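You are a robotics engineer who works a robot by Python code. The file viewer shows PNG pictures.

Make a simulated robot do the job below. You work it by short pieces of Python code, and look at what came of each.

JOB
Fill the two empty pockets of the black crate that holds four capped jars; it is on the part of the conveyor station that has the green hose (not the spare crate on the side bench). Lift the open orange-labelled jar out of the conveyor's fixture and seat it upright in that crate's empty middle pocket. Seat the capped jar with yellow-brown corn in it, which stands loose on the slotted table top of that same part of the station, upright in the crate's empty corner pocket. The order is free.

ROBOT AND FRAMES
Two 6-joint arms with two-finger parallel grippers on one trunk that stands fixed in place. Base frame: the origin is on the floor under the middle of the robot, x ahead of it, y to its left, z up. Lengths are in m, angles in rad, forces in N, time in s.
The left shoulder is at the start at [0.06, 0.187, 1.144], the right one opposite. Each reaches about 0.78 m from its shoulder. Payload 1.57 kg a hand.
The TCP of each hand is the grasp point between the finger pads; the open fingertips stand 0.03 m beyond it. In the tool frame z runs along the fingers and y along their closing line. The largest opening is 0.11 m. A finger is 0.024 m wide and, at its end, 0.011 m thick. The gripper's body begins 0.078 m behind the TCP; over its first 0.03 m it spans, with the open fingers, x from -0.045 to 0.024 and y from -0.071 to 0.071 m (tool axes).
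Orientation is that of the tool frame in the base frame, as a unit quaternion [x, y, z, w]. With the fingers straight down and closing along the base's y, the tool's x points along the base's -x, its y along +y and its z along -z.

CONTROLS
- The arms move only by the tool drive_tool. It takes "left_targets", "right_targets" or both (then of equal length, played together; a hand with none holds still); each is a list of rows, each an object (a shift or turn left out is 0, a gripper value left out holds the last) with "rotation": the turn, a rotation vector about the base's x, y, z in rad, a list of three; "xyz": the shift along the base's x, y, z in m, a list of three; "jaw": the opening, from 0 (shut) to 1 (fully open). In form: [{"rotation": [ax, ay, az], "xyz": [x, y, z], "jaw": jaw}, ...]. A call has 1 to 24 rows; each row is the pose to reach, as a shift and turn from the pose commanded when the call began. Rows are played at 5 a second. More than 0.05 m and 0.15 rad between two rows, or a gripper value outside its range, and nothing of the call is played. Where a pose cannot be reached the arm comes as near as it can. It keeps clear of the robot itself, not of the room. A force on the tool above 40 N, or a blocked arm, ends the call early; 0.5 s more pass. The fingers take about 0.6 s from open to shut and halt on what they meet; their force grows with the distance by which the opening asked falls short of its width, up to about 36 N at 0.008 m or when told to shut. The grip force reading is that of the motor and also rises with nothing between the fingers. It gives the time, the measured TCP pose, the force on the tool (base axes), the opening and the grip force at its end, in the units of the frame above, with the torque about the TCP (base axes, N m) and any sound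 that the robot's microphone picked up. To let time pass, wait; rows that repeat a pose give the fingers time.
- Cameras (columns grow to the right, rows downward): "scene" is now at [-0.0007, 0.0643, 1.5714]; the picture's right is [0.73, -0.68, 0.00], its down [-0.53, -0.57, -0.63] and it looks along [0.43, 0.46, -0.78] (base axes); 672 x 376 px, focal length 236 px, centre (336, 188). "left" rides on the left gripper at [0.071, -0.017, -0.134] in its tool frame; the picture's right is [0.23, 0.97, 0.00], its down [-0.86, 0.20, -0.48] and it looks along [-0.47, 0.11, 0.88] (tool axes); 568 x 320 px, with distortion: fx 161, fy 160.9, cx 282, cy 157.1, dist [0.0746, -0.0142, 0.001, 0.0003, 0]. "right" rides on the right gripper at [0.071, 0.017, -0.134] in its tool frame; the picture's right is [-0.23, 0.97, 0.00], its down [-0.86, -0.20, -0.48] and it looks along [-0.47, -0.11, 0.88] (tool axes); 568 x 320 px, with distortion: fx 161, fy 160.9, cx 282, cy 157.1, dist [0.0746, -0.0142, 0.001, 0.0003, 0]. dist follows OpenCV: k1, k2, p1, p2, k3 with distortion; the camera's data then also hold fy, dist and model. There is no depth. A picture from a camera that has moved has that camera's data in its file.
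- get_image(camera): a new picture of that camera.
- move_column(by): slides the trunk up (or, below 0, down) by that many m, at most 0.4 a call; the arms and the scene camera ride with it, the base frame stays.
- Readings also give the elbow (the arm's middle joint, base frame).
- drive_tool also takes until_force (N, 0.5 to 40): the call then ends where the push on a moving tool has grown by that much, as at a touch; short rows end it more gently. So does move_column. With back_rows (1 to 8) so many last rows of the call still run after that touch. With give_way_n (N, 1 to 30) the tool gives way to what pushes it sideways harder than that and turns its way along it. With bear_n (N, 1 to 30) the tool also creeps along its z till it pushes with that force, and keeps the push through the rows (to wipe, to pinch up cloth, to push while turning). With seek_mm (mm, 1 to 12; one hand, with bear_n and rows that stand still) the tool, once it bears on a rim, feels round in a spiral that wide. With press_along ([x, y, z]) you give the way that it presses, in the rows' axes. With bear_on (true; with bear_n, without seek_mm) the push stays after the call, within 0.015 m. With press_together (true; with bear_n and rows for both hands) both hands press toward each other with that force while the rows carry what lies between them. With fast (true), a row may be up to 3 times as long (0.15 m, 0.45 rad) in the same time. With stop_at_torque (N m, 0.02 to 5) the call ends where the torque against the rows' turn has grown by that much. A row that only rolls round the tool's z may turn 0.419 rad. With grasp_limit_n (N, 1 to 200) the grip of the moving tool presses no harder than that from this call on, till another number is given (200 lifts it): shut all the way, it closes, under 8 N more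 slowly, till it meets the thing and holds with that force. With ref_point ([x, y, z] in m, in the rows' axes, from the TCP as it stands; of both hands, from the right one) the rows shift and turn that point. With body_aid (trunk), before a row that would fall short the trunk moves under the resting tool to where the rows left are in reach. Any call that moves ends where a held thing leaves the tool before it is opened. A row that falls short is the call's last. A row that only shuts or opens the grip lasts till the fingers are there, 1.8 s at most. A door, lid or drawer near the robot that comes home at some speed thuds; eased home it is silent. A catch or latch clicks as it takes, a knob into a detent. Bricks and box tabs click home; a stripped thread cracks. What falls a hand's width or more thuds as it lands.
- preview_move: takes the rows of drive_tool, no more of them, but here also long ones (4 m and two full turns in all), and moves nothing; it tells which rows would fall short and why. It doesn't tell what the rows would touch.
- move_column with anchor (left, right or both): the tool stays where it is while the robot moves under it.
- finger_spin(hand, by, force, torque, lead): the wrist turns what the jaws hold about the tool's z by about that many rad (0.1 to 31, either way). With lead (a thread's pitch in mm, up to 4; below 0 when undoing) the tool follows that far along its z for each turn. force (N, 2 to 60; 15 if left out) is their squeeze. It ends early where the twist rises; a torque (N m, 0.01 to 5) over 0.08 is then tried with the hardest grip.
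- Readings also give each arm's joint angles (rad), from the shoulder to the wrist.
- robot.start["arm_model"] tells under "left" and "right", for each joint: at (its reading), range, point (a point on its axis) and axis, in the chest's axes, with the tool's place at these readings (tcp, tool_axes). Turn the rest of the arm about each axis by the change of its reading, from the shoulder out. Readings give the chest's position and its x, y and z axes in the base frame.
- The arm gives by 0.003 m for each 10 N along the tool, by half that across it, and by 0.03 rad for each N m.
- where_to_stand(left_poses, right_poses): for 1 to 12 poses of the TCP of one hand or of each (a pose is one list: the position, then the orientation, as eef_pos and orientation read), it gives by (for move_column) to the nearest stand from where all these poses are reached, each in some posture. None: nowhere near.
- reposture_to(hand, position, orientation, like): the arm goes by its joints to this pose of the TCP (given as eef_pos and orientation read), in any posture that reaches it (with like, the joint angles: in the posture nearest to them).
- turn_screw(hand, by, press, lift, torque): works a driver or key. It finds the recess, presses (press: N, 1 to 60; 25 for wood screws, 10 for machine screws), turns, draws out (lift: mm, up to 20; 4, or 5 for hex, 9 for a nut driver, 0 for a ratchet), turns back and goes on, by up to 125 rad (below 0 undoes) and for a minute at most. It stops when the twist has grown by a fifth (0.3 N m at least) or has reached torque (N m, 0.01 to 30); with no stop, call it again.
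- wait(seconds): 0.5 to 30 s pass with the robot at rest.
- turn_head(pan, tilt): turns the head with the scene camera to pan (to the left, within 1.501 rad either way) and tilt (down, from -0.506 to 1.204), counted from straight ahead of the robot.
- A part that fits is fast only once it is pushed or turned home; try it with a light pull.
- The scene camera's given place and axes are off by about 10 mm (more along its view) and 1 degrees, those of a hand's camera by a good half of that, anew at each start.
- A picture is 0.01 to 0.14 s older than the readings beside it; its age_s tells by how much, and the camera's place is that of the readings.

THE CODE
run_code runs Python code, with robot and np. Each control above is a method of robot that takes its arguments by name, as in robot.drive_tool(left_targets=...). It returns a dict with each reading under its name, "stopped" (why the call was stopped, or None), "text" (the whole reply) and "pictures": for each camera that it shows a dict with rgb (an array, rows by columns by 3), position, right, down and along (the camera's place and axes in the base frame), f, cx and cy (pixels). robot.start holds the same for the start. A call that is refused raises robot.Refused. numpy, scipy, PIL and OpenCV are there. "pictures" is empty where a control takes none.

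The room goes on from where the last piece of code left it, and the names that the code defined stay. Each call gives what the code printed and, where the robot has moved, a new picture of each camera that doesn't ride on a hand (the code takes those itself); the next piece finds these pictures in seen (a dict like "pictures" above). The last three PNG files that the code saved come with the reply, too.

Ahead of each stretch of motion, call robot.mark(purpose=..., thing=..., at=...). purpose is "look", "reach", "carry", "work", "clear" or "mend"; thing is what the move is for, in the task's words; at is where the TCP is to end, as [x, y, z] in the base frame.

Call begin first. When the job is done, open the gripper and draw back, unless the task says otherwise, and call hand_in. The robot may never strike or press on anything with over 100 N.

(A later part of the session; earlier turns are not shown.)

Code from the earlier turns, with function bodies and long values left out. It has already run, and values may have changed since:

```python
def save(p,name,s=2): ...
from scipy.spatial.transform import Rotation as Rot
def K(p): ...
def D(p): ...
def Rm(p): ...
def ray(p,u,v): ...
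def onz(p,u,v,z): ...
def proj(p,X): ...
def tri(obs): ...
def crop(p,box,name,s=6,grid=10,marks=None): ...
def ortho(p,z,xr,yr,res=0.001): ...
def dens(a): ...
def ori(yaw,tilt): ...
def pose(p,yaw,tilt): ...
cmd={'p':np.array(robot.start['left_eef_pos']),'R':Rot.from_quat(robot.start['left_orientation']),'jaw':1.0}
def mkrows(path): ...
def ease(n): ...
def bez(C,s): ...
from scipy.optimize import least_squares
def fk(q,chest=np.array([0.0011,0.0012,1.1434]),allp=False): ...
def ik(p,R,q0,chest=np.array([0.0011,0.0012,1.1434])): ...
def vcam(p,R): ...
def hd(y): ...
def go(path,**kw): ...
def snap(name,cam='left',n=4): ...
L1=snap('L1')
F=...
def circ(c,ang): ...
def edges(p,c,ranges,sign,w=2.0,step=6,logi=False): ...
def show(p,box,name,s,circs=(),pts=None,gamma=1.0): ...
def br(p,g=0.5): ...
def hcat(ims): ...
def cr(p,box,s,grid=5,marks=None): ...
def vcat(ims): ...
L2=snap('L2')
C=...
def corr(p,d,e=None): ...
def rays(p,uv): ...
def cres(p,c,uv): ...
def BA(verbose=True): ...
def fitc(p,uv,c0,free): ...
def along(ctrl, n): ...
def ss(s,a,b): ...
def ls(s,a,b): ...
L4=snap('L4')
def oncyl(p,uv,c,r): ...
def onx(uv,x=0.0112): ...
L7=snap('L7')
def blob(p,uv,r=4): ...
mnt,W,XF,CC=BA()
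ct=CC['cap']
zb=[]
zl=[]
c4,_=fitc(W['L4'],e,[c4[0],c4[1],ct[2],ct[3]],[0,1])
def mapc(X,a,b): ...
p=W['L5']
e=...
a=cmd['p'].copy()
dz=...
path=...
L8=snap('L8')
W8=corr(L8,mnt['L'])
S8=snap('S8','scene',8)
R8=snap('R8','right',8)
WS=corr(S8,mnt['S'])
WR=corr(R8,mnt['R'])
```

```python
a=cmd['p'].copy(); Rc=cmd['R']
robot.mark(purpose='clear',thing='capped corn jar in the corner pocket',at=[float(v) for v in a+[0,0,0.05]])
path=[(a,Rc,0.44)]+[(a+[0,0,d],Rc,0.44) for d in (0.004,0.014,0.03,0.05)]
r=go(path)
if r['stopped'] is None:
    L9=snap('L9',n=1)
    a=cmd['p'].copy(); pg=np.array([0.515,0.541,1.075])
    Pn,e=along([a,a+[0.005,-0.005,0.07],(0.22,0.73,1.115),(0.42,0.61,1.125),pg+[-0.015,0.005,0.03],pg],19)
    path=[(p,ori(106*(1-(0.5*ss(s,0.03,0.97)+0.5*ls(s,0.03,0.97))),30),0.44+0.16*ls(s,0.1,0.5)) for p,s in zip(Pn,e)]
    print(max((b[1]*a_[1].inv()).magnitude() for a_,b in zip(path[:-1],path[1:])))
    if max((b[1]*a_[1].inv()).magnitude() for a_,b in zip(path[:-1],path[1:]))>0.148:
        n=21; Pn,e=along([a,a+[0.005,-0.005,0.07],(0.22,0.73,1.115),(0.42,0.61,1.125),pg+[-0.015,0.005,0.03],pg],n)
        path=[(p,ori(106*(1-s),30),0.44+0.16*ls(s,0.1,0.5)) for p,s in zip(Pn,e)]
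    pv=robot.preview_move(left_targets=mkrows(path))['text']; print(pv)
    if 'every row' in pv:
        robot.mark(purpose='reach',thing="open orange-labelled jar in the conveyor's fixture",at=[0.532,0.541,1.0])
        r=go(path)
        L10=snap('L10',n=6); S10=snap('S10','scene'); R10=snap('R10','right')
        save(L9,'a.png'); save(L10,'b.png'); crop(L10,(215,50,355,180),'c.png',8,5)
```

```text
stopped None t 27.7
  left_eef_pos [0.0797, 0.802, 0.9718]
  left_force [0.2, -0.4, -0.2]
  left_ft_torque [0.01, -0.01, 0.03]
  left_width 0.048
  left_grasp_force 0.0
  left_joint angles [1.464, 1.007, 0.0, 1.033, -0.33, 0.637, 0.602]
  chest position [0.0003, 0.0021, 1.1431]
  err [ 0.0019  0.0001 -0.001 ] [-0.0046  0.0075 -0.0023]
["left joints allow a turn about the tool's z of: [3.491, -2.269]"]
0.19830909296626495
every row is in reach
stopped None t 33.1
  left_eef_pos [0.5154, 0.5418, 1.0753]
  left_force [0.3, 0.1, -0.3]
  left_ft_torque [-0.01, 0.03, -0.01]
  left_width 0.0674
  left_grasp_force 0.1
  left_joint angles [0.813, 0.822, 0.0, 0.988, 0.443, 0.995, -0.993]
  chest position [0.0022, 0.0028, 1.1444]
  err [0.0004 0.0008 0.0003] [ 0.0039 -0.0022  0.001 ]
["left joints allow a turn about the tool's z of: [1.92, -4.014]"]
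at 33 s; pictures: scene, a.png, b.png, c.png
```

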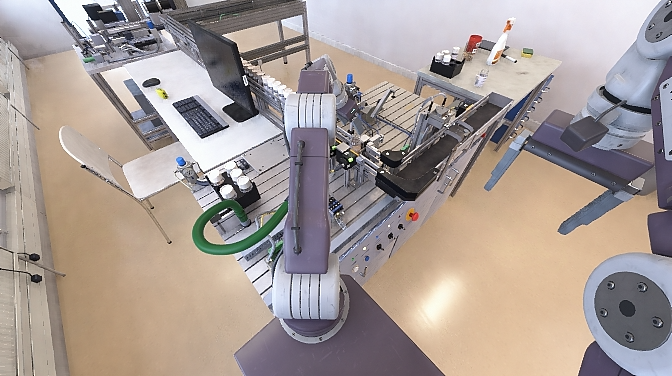

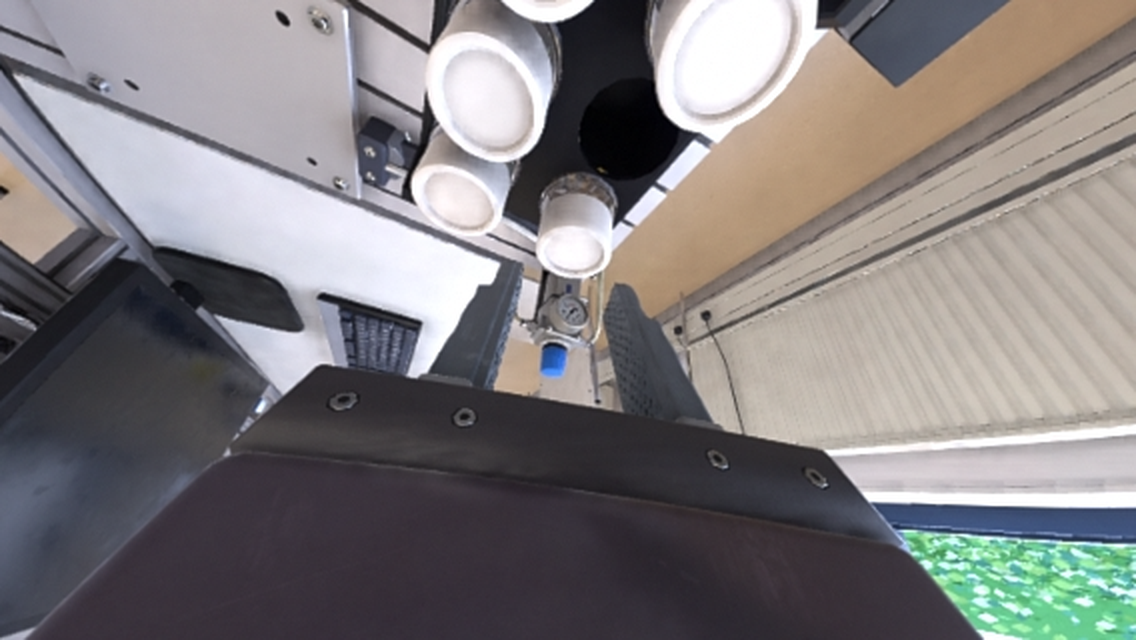

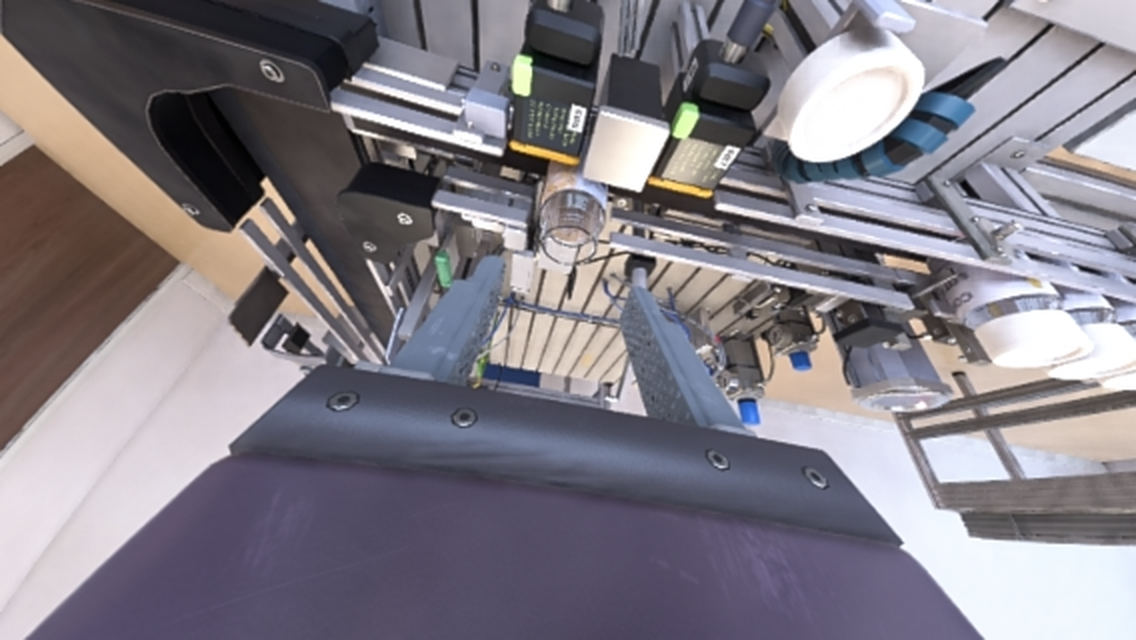

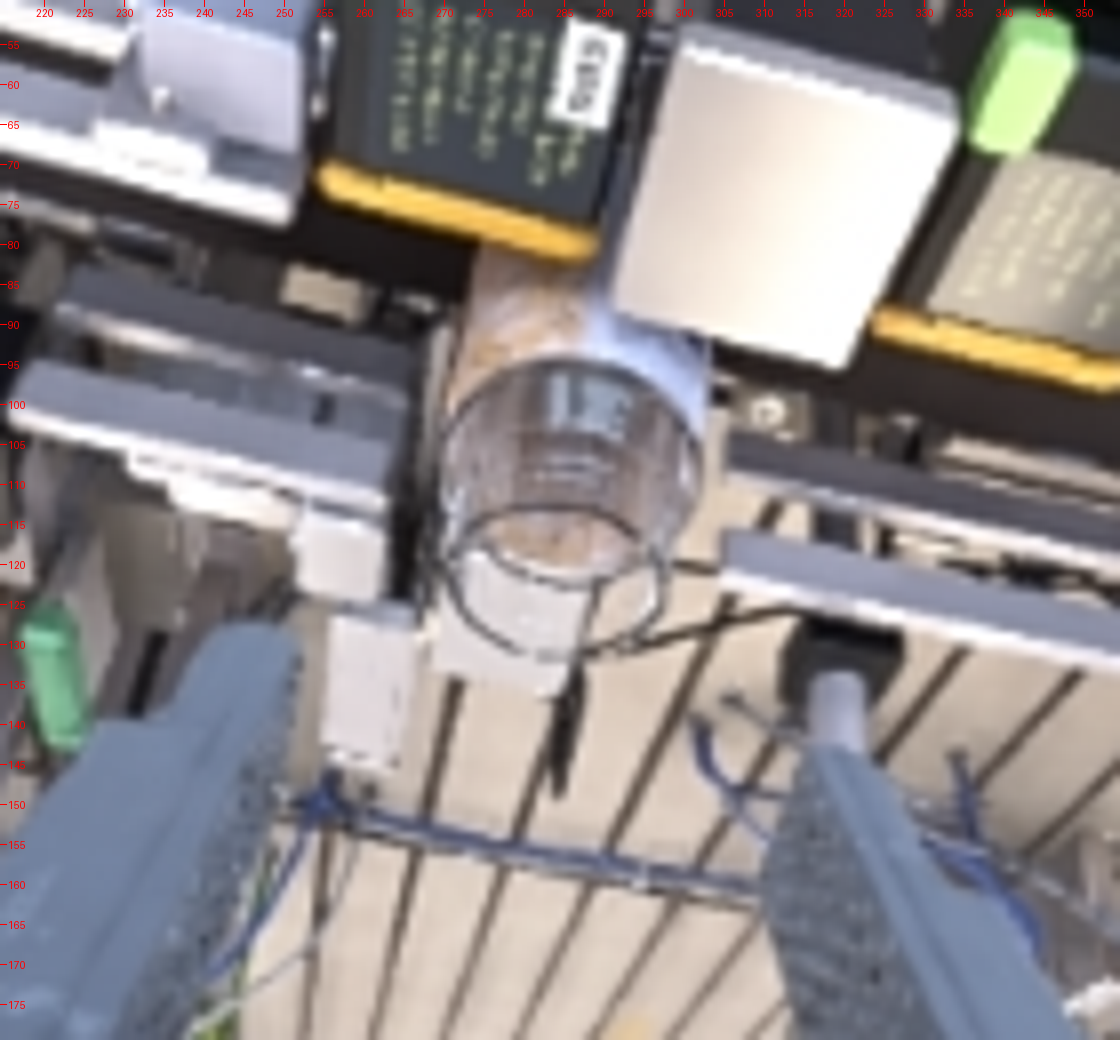

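```python
W10=corr(L10,mnt['L']); WR=corr(R10,mnt['R']); WS=corr(S10,mnt['S'])
print(proj(W10,[XF[k] for k in ('scr','scr2','scr3','led1','led2')]))
F['scr']['L10']=(136,35);F['scr2']['L10']=(202.3,109);F['scr3']['L10']=(184.3,123)
print('block near',tri([(W10,291,87),(W['L1'],147,128),(W['L4'],26.5,100),(WR,518,88.5)]))
print('block near2',tri([(W10,320.5,95.5),(W['L1'],169,140),(W['L4'],77,126.5),(WR,539.5,83.5)]))
print('far rail end',tri([(W10,304.5,122),(W['L1'],158.7,147.5),(W['L4'],62,134)]))
print('far rail end2',tri([(W10,262.5,112.5),(W['L1'],118,130.5)]))
print('far block',tri([(W10,284,136.5),(WR,511,127.5),(WS,364,134)]))
cl=np.array([0.54,0.5415,0.966,0.023])
def fitm(obs,c0,free=[0,1,2,3]):
    c0=np.array(c0,float)
    def f(x):
        c=c0.copy(); c[free]=x; return np.concatenate([cres(p,c,np.array(uv,float)) for p,uv in obs])
    s=least_squares(f,c0[free],x_scale=0.001,loss='soft_l1',f_scale=0.5); c=c0.copy(); c[free]=s.x; return c,s.fun.round(1)
lab10=[(270.5,102),(274,97.7),(279,95),(285,94),(291,95),(296,97.5),(300,101.5),(302,106)]
lab1=[(127,130),(131,129),(137,130.3),(143,133),(148,136),(152,139.3)]
labR=[(514,94),(510,98),(507,102),(505.5,106),(506,110)]
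cl,rr=fitm([(W10,lab10),(W['L1'],lab1),(WR,labR),(W['L4'],[(2,102.5),(15,107),(30,115),(45,123.5)])],cl); print('label',cl,rr)
m10=[(270.5,120),(272,116),(277,113.3),(283,112.7),(290,114.2),(295,117.5),(297.5,122),(296,127),(290,130.8),(283,131.5),(277,129.7),(272.5,125.5)]
cm,rr=fitm([(W10,m10)],[cl[0],cl[1],1.0,0.019],[1,2,3]); print('mouth',cm,rr)
show(W10,(255,70,320,145),'a.png',14,[cl,cm])
show(WR,(470,75,560,135),'b.png',12,[cl,cm,cl-[0,0,0.059,0]])
show(W['L1'],(105,115,175,170),'c.png',14,[cl,cm])
```

```text
[[135.1162  32.0679]
 [202.9912 108.0618]
 [185.3642 122.4071]
 [261.4783  34.2643]
 [344.1731  56.3441]]
block near (array([0.5184, 0.542 , 0.9618]), [array([ 0.6, -2. ]), array([-0.4,  0.4]), array([0.2, 1.2]), array([-0.8,  0.5])])
block near2 (array([0.5182, 0.5823, 0.9639]), [array([ 0.7, -2.3]), array([-0.4,  0.6]), array([ 0.3, -0.4]), array([0.2, 0.8])])
far rail end (array([0.5779, 0.5791, 0.9594]), [array([-0.1, -0.5]), array([-0.6,  0.6]), array([ 1.3, -0.3])])
far rail end2 (array([0.5764, 0.5091, 0.9621]), [array([-0.1, -0. ]), array([0.1, 0.1])])
far block (array([0.6113, 0.5531, 0.9702]), [array([ 0.3, -0.7]), array([-0.2, -0.4]), array([ 0.4, -0.5])])
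label [0.5479 0.5423 0.9704 0.0221] [ 0.9  0.2 -0.2 -0.4 -0.5 -0.5 -0.2  0.3  0.   0.5  0.4  0.1  0.   0.3
  1.4  0.5 -0.1 -0.7 -0.8  0.   0.3 -0.7  0.8]
mouth [0.5479 0.5419 1.0007 0.0179] [ 0.1  0.5 -0.  -0.3 -0.3 -0.   0.3  0.1 -0.1  0.  -0.  -0.4]
at 33 s; pictures: a.png, b.png, c.png
```

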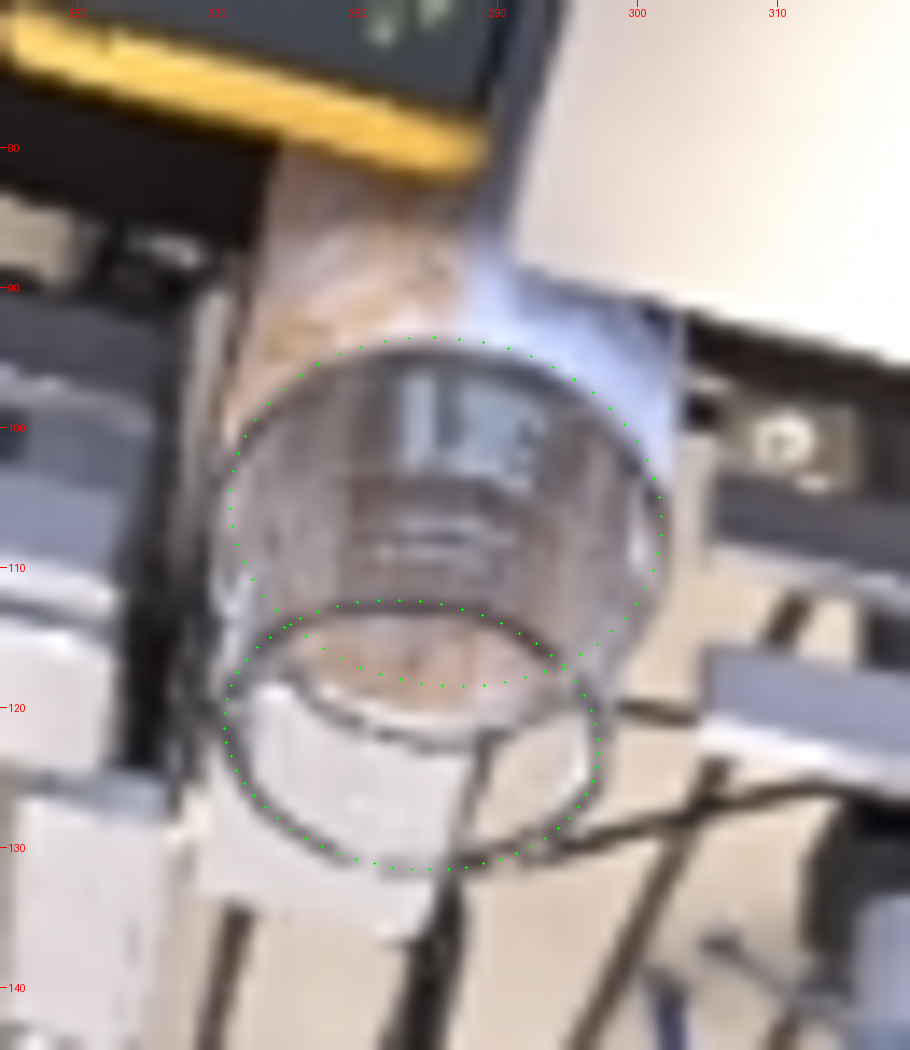

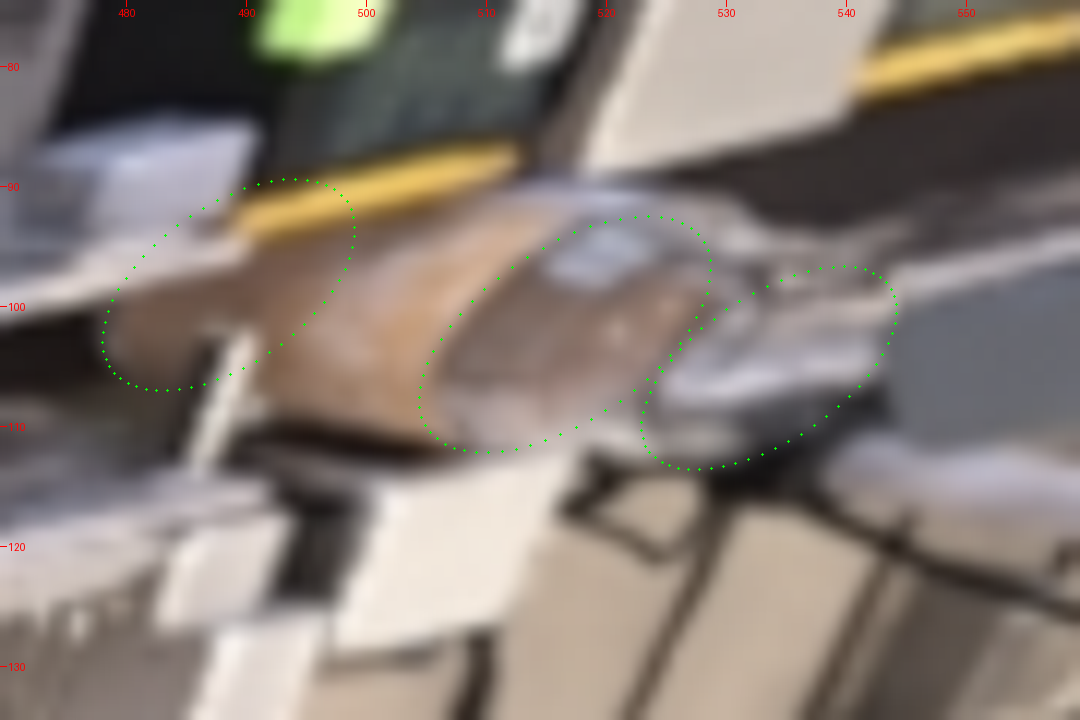

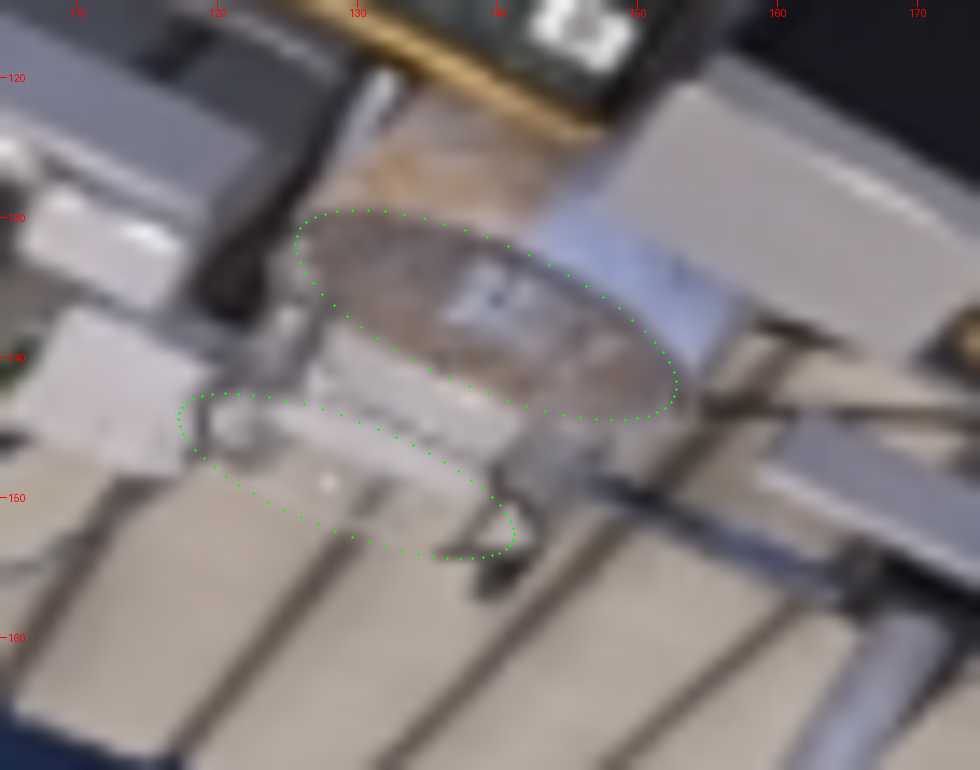

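```python
vcat([hcat([cr(L10,(120,20,150,50),10),cr(L10,(175,98,215,132),9),cr(L10,(275,45,340,100),7)]),hcat([cr(L1,(135,108,200,150),8),cr(R10,(500,55,568,95),8)]),hcat([cr(L10,(320,45,380,105),6),cr(L2,(40,150,130,190),8)])]).save('a.png')
```

```text
at 33 s; pictures: a.png
```

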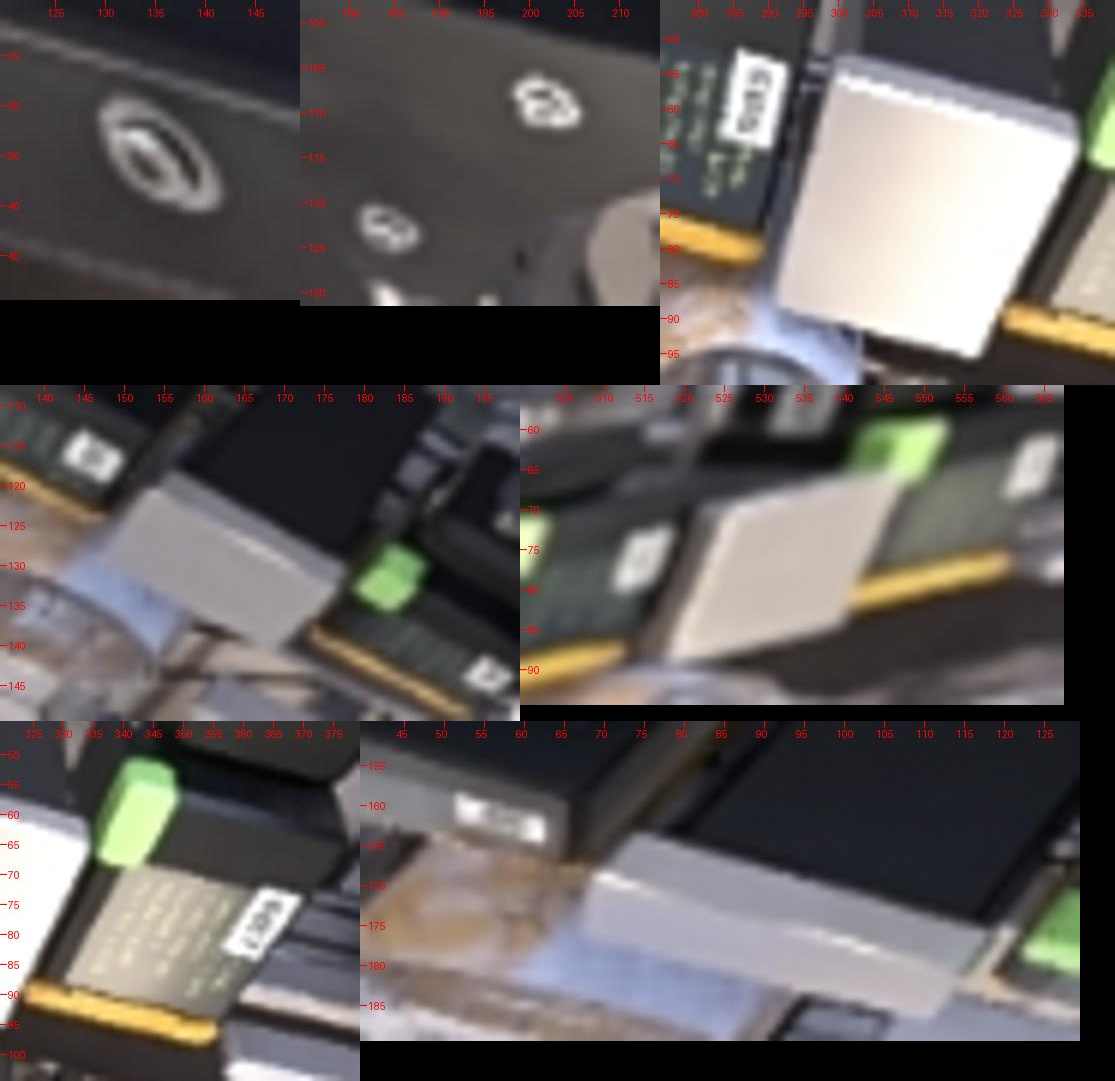

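```python
F['scr']['L10']=(135,35.2);F['scr2']['L10']=(201.8,109);F['scr3']['L10']=(184.3,123)
F['tag1']={'L10':(288,58.7),'L1':(146,116.3),'L2':(57.5,161.7),'L4':(18.5,79.3),'R10':(514.8,76.2)}
F['tag2']={'L10':(363.2,78.5),'L1':(195.5,143.7),'R10':(563.5,64.8)}
F['b1']={'L10':(291,88.3),'L1':(147,128),'L4':(26.5,100),'R10':(517.8,89)}
F['b2']={'L10':(320.3,95.7),'L1':(169.5,140.3),'L4':(77,126.5),'R10':(540,84)}
F['b3']={'L10':(299.7,54.3),'L1':(153.7,120),'L4':(32.5,88.8),'L2':(68.8,167.7),'R10':(523.7,69.8)}
F['b4']={'L10':(334.5,64.8),'L1':(176,132.7),'L4':(88.5,117),'L2':(114,181.3),'R10':(546.7,66)}
F['led1']['L10']=(260.7,37.5);F['led2']['L10']=(342.3,60)
for k in ('cap','cNR','cMR','pF','pM'): C[k]=CC[k]
mnt,W,XF,CC=BA()
W10=W['L10'];WR=W['R10']
e10=edges(W10,cl,[(115,245)],1,w=2.5); e1=edges(W['L1'],cl,[(120,240)],1,w=2,step=10); e4=edges(W['L4'],cl,[(125,205)],1,w=3,step=8); eR=edges(WR,cl,[(190,280)],1,w=2,step=12)
cl,rr=fitm([(W10,e10),(W['L1'],e1),(WR,eR),(W['L4'],e4)],cl); print('label',cl,rr)
cl2,rr=fitm([(W10,e10),(W['L1'],e1),(WR,eR),(W['L4'],e4)],np.r_[cl[:3],0.0228],[0,1,2]); print('label',cl2,rr.std())
cm,rr=fitm([(W10,m10)],[cl2[0],cl2[1],1.0,0.019],[1,2,3]); print('mouth',cm,rr)
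print('ring',fitm([(W10,[(276,118.5),(280,121),(286,122.5),(291,121.5),(295,118.5)])],[cl2[0],cl2[1],0.98,0.019],[2,3]))
show(W10,(260,85,312,140),'a.png',18,[cl2,cm,[cl2[0],cl2[1],cl2[2]+0.008,0.023]])
crop(L10,(260,85,312,140),'b.png',18,5)
```

```text
pA [0.2772 0.8556 0.7899] [-0.  -0.1 -0.   0.1 -0.  -0.1 -0.   0.  -0.  -0.   0.   0. ]
pB [0.2778 0.971  0.7888] [-0.  -0.   0.1  0.2  0.2 -0.   0.  -0.   0.  -0.1 -0.1 -0.  -0.1  0. ]
pC [0.3933 0.8555 0.7897] [-0.   0.1  0.  -0.1 -0.   0.1  0.1 -0. ]
pD [0.394  0.9711 0.7889] [-0.1  0.   0.1 -0.1 -0.   0. ]
w1 [0.2214 0.9095 0.8111] [ 0.1  0.2  0.2  0.2  0.  -0.2 -0.1 -0.1]
w2 [0.2213 0.9368 0.8103] [ 0.1  0.2  0.1  0.2 -0.1  0.   0.2 -0.2]
crb [0.1691 0.6801 0.8173] [-0.3  0.2 -0.2  0.9  0.2 -0.3]
ear_far [0.1699 0.8385 0.9081] [ 0.1  0.5  0.  -0.3  0.   0. ]
led1 [0.4785 0.497  0.9536] [-0.2  0.3 -0.2 -0.1  0.4 -0.1 -0.2 -0.3  0.2  0.5 -0.2 -0.2]
led2 [0.4779 0.5906 0.9535] [ 0.5  0.1 -0.2  0.1 -0.3  0.4  0.1  0.3 -0.3  0.2  0.  -0.3]
conn [0.4521 0.5095 0.9368] [-0.3  0.4  0.2 -0.5  0.3  0.2]
lampg [0.2797 0.2721 0.7574] [ 0.2  0.1  0.  -0.1  0.2  0.2]
lampw [0.3396 0.2724 0.7548] [ 0.   0.1 -0.3 -0.1 -0.1 -0.2]
lampb [0.4086 0.2723 0.7558] [-0.1  0.3 -0.3 -0.1 -0.2 -0.1]
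lampr [0.543  0.2707 0.7585] [-0.1 -0.  -0.2  0.  -0.2 -0.2]
scr [0.5054 0.3707 0.9679] [-0.1  0.4  0.1  0.   0.3  0.1  0.1 -0.2]
scr2 [0.5905 0.4177 0.9692] [ 0.2  0.2 -0.1  0.1 -0.2 -0.5  0.3  0.1]
scr3 [0.635  0.3795 0.9698] [ 0.3  0.1  0.   0.1 -0.1 -0.6  0.3  0.2]
gauge [0.0102 0.9426 0.8669] [ 0.2 -0.1 -0.3 -0.2  0.2  0.9  0.   0.3]
tag1 [0.4894 0.5306 0.9575] [ 0.3 -0.1  0.2  0.  -0.1 -0.  -0.1  0.3 -0.6 -0.1]
tag2 [0.4898 0.6235 0.9575] [-0.1 -0.1  0.1  0.1  0.1  0.1]
b1 [0.5195 0.5417 0.9623] [-0.1 -1.4 -0.3  0.5  0.1  1.4 -0.7 -0. ]
b2 [0.5193 0.5822 0.9647] [ 0.1 -0.4 -0.9  0.6  0.2  0.1 -0.1  0.2]
b3 [0.4797 0.5417 0.9627] [ 0.1  0.3 -0.4 -0.3  0.5 -0.7 -0.3 -0.1  1.3  0.2]
b4 [0.4806 0.5818 0.9634] [-0.3  0.3  0.1  0.3 -0.6 -0.5  1.1 -0.3  0.4 -0.6]
cap L1 27 -0.03 0.11
cap L2 48 0.04 0.37
cap L0 11 0.05 0.2
cNR L1 30 0.11 0.26
cMR L1 29 0.07 0.3
pF L1 30 -0.01 0.27
pM L1 17 -0.07 0.15
pF L0 18 -0.01 0.19
pF S1 10 -0.12 0.23
cNR L2 28 -0.11 0.24
cMR L2 30 0.11 0.72
pF L2 15 -0.07 0.27
pM L2 10 -0.22 1.05
pF L7 27 -0.0 0.18
pM L7 30 0.03 0.3
cMR L7 23 -0.0 0.22
pF L4 24 0.1 0.28
pM L4 13 -0.01 0.21
cNR L4 30 0.09 0.48
cMR L4 29 -0.03 0.24
grip [0.0109 0.0302 0.0007] [ 0.0232 -0.0872  0.0457  0.0251] [-0.1  0.  -0.2 -0.1  0.3  0.2 -0.  -0.2 -0.3 -0.1 -0.4  0.5  0.3 -0.2
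  0.3  0.1] [-0.1  0.1 -0.  -0.1  0.   0.1  0.1 -0.2]
{'L': array([-0.0018, -0.0002,  0.0039, -0.0004, -0.0022,  0.0022]), 'S': array([ 0.0038,  0.0006, -0.0037,  0.0039, -0.0005,  0.0068]), 'R': array([-0.0016, -0.0079,  0.0081, -0.0018,  0.0055, -0.005 ])} sdL [0.0019 0.0015 0.0014 0.0003 0.0006 0.0008]
cMR [0.1398 0.7588 0.9236 0.0212] [0.0005 0.001  0.001  0.0001]
cNR [0.1398 0.7081 0.9236 0.0212] [0.0005 0.0009 0.0011 0.0001]
cap [0.2888 0.6858 0.8816 0.0212] [0.0009 0.0009 0.0014 0.0002]
pF [0.0764 0.8096 0.8846 0.0243] [0.0006 0.0011 0.0012 0.0001]
pM [0.0763 0.7586 0.8849 0.0244] [0.0006 0.001  0.0012 0.0002]
label [0.5465 0.5424 0.9719 0.0226] [ 0.4  0.  -0.3 -0.3 -0.1 -0.2 -0.1  0.  -0.   0.1  0.1  0.  -0.2 -0.
  0.1 -0.   0.1  0.2  0.2  0.2  0.1  0.   0.2  0.  -0.1 -0.   0.  -0.1
 -0.1 -0.1 -0.2 -0.2 -0.3  0.   0.1  0.4 -0.1 -0.2 -0.4 -0.3 -0.3 -0.1
 -0.   0.2  0.1 -0.   0.1  0.1  0.1 -0.  -0.  -0.  -0.   0.2]
label [0.5467 0.5425 0.9719 0.0228] 0.16819260303199315
mouth [0.5467 0.542  1.0003 0.0179] [ 0.1  0.5 -0.  -0.3 -0.3 -0.   0.3  0.1 -0.1  0.  -0.  -0.4]
ring (array([0.5467, 0.5425, 0.9848, 0.0153]), array([ 0.3, -0.1,  0. , -0.1, -0.1]))
at 33 s; pictures: a.png, b.png
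```

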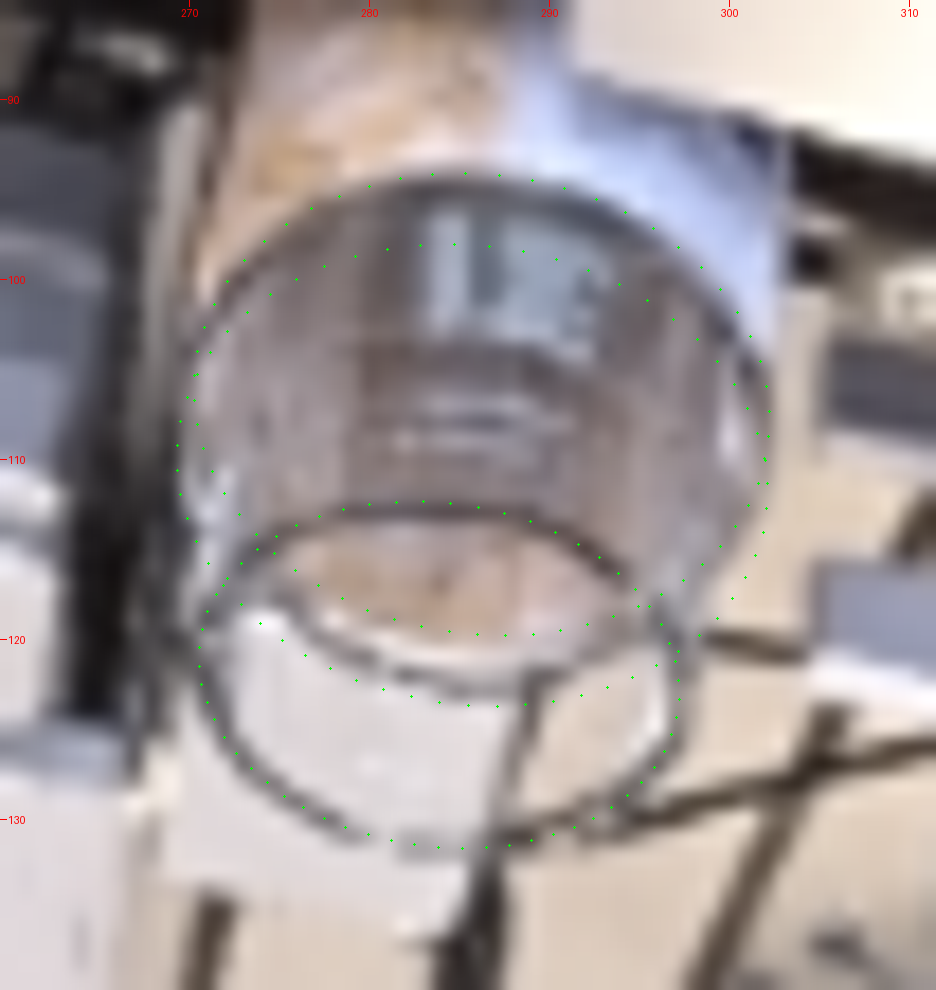

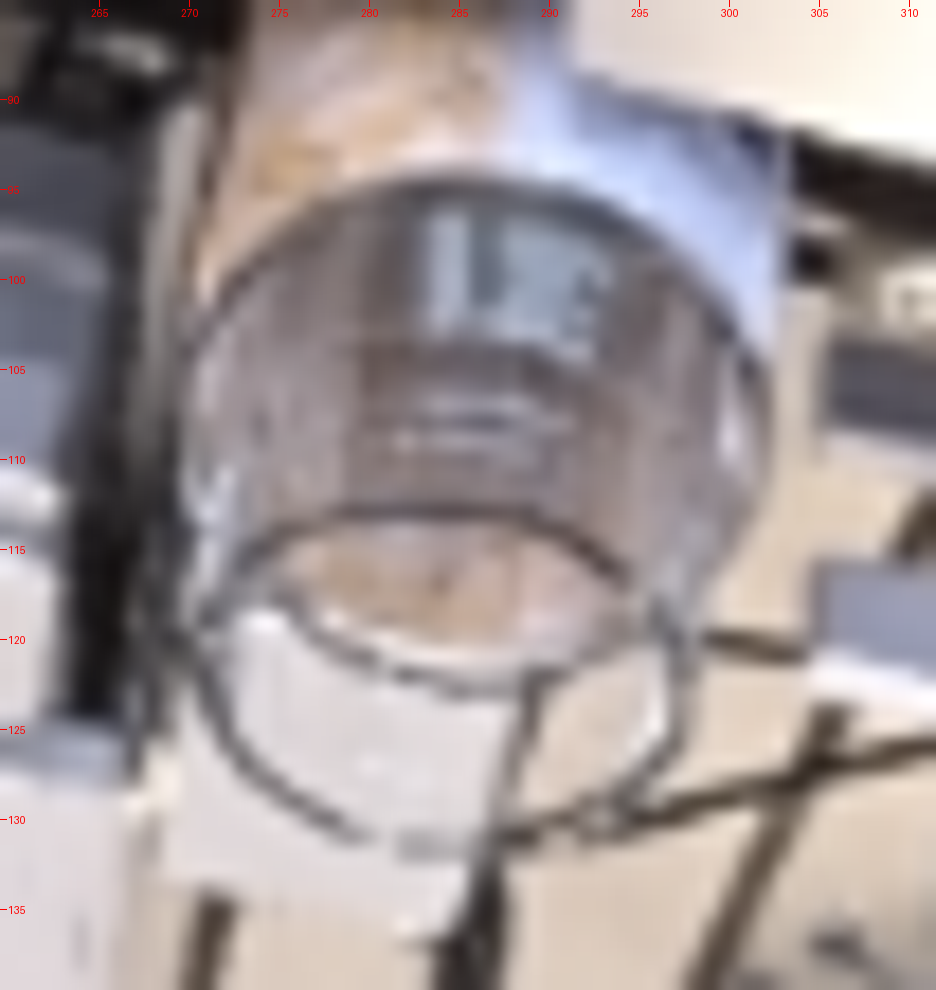

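```python
T=corr(vcam(np.zeros(3),Rot.identity()),mnt['L'])
def tcpW(p):
    R=Rm(p)@Rm(T).T; return p['position']-R@T['position'],Rot.from_matrix(R)
tp,tR=tcpW(W10); print(tp,(tR*ori(0,30).inv()).as_rotvec(),cmd['p'])
gw=np.array([0.5467-0.008,0.5423,1.0155]); gp=cmd['p']+gw-tp; print(gp)
a=cmd['p'].copy()
path=[(bez([a,gp+[0,0,0.03],gp],s),ori(0,30),0.6-0.1*s) for s in ease(7)]+[(gp,ori(0,30),0.0)]
robot.mark(purpose='reach',thing="open orange-labelled jar in the conveyor's fixture",at=[float(v) for v in gw])
r=go(path)
L11=snap('L11',n=6); R11=snap('R11','right'); W11=corr(L11,mnt['L'])
print(tcpW(W11)[0])
save(L11,'a.png'); crop(L11,(240,100,330,180),'b.png',12,5); crop(R11,(470,70,568,135),'c.png',11,5)
```

```text
[0.5153 0.5417 1.0753] [-0.0002  0.0008  0.0027] [0.515 0.541 1.075]
[0.5384 0.5416 1.0152]
stopped None t 36.4
  left_eef_pos [0.5392, 0.5428, 1.015]
  left_force [0.3, 0.3, 3.0]
  left_ft_torque [0.08, -0.07, 0.02]
  left_width 0.0365
  left_grasp_force 35.8
  left_joint angles [0.78, 0.955, 0.0, 0.962, 0.466, 0.883, -1.021]
  chest position [0.0021, 0.0026, 1.1445]
  err [ 0.0008  0.0012 -0.0002] [ 0.0063 -0.0003 -0.0004]
["left joints allow a turn about the tool's z of: [1.92, -4.014]"]
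[0.539  0.5429 1.0157]
at 36 s; pictures: scene, a.png, b.png, c.png
```

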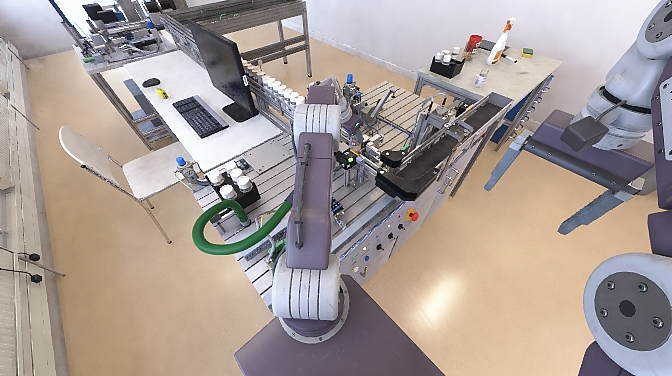

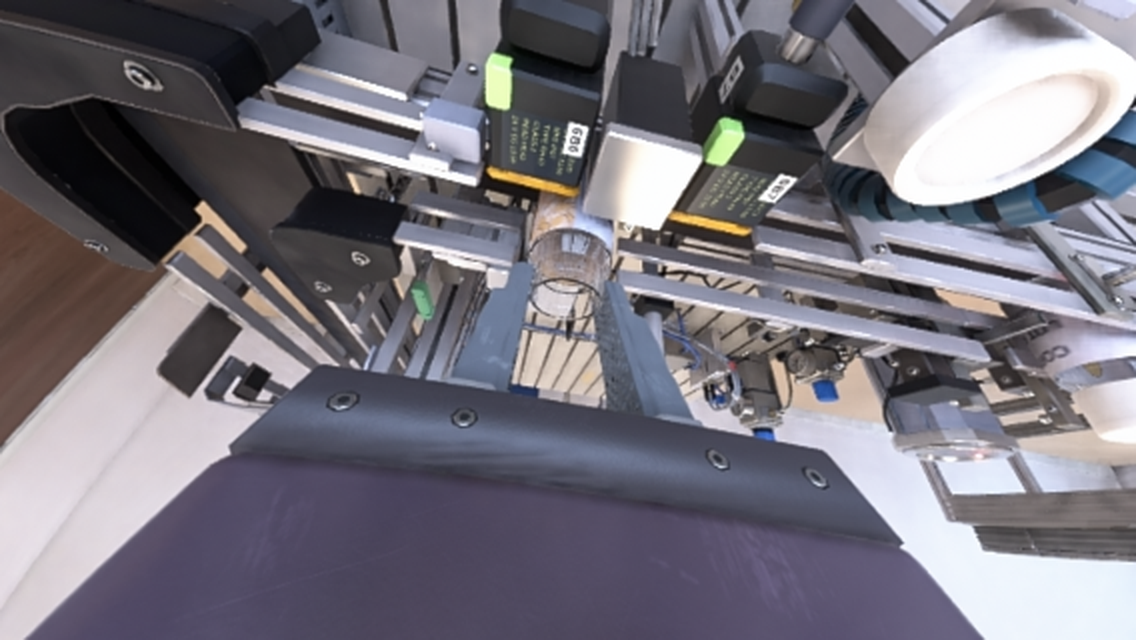

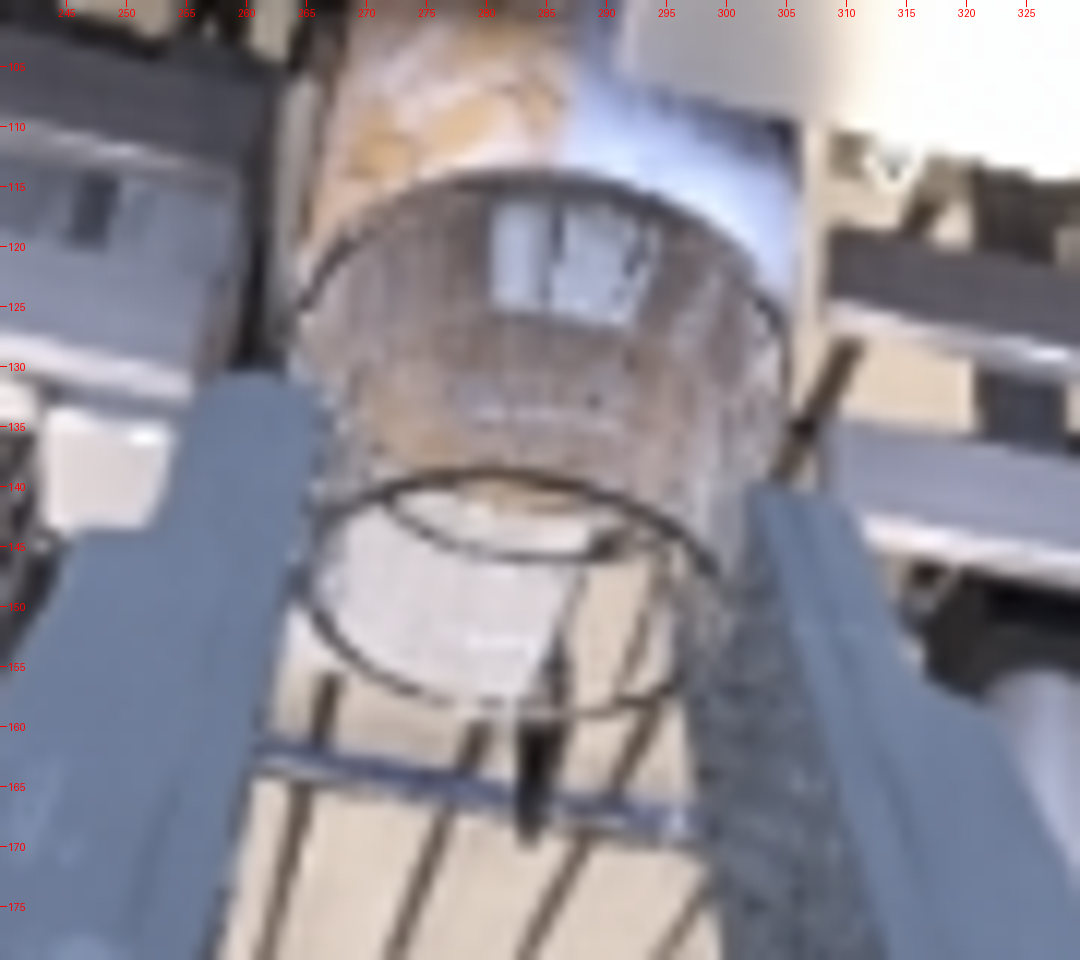

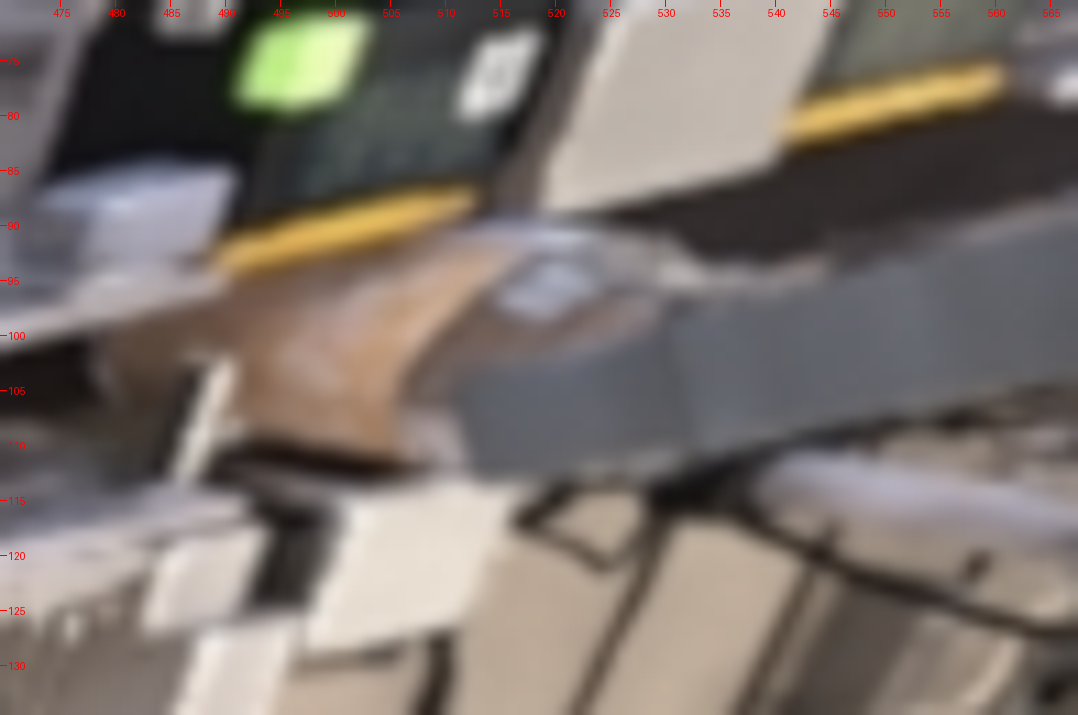

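```python
a=cmd['p'].copy()
dz=[0.002,0.006]+list(np.arange(0.011,0.0665,0.005))
path=[(a+[0,0,d],ori(0,30),0.0) for d in dz]
print(robot.preview_move(left_targets=mkrows(path))['text'])
robot.mark(purpose='carry',thing="open orange-labelled jar to the crate's empty middle pocket",at=[0.079,0.751,0.930])
r=go(path,until_force=12)
L12=snap('L12',n=6); R12=snap('R12','right'); S12=snap('S12','scene'); W12=corr(L12,mnt['L'])
hcat([cr(L11,(245,65,325,175),8),cr(L12,(245,65,325,175),8)]).save('a.png'); crop(R12,(470,60,568,135),'c.png',11,5); save(L12,'b.png')
```

```text
every row is in reach
stopped None t 39.7
  left_eef_pos [0.5386, 0.5413, 1.0798]
  left_force [0.7, -0.3, -1.1]
  left_ft_torque [-0.01, 0.08, -0.01]
  left_width 0.0365
  left_grasp_force 35.9
  left_joint angles [0.78, 0.916, 0.0, 0.78, 0.405, 1.087, -0.906]
  chest position [0.0024, 0.0028, 1.1444]
  err [ 0.0002 -0.0003 -0.0014] [ 0.0044  0.0016 -0.0009]
["left joints allow a turn about the tool's z of: [2.094, -3.84]"]
at 40 s; pictures: scene, a.png, c.png, b.png
```

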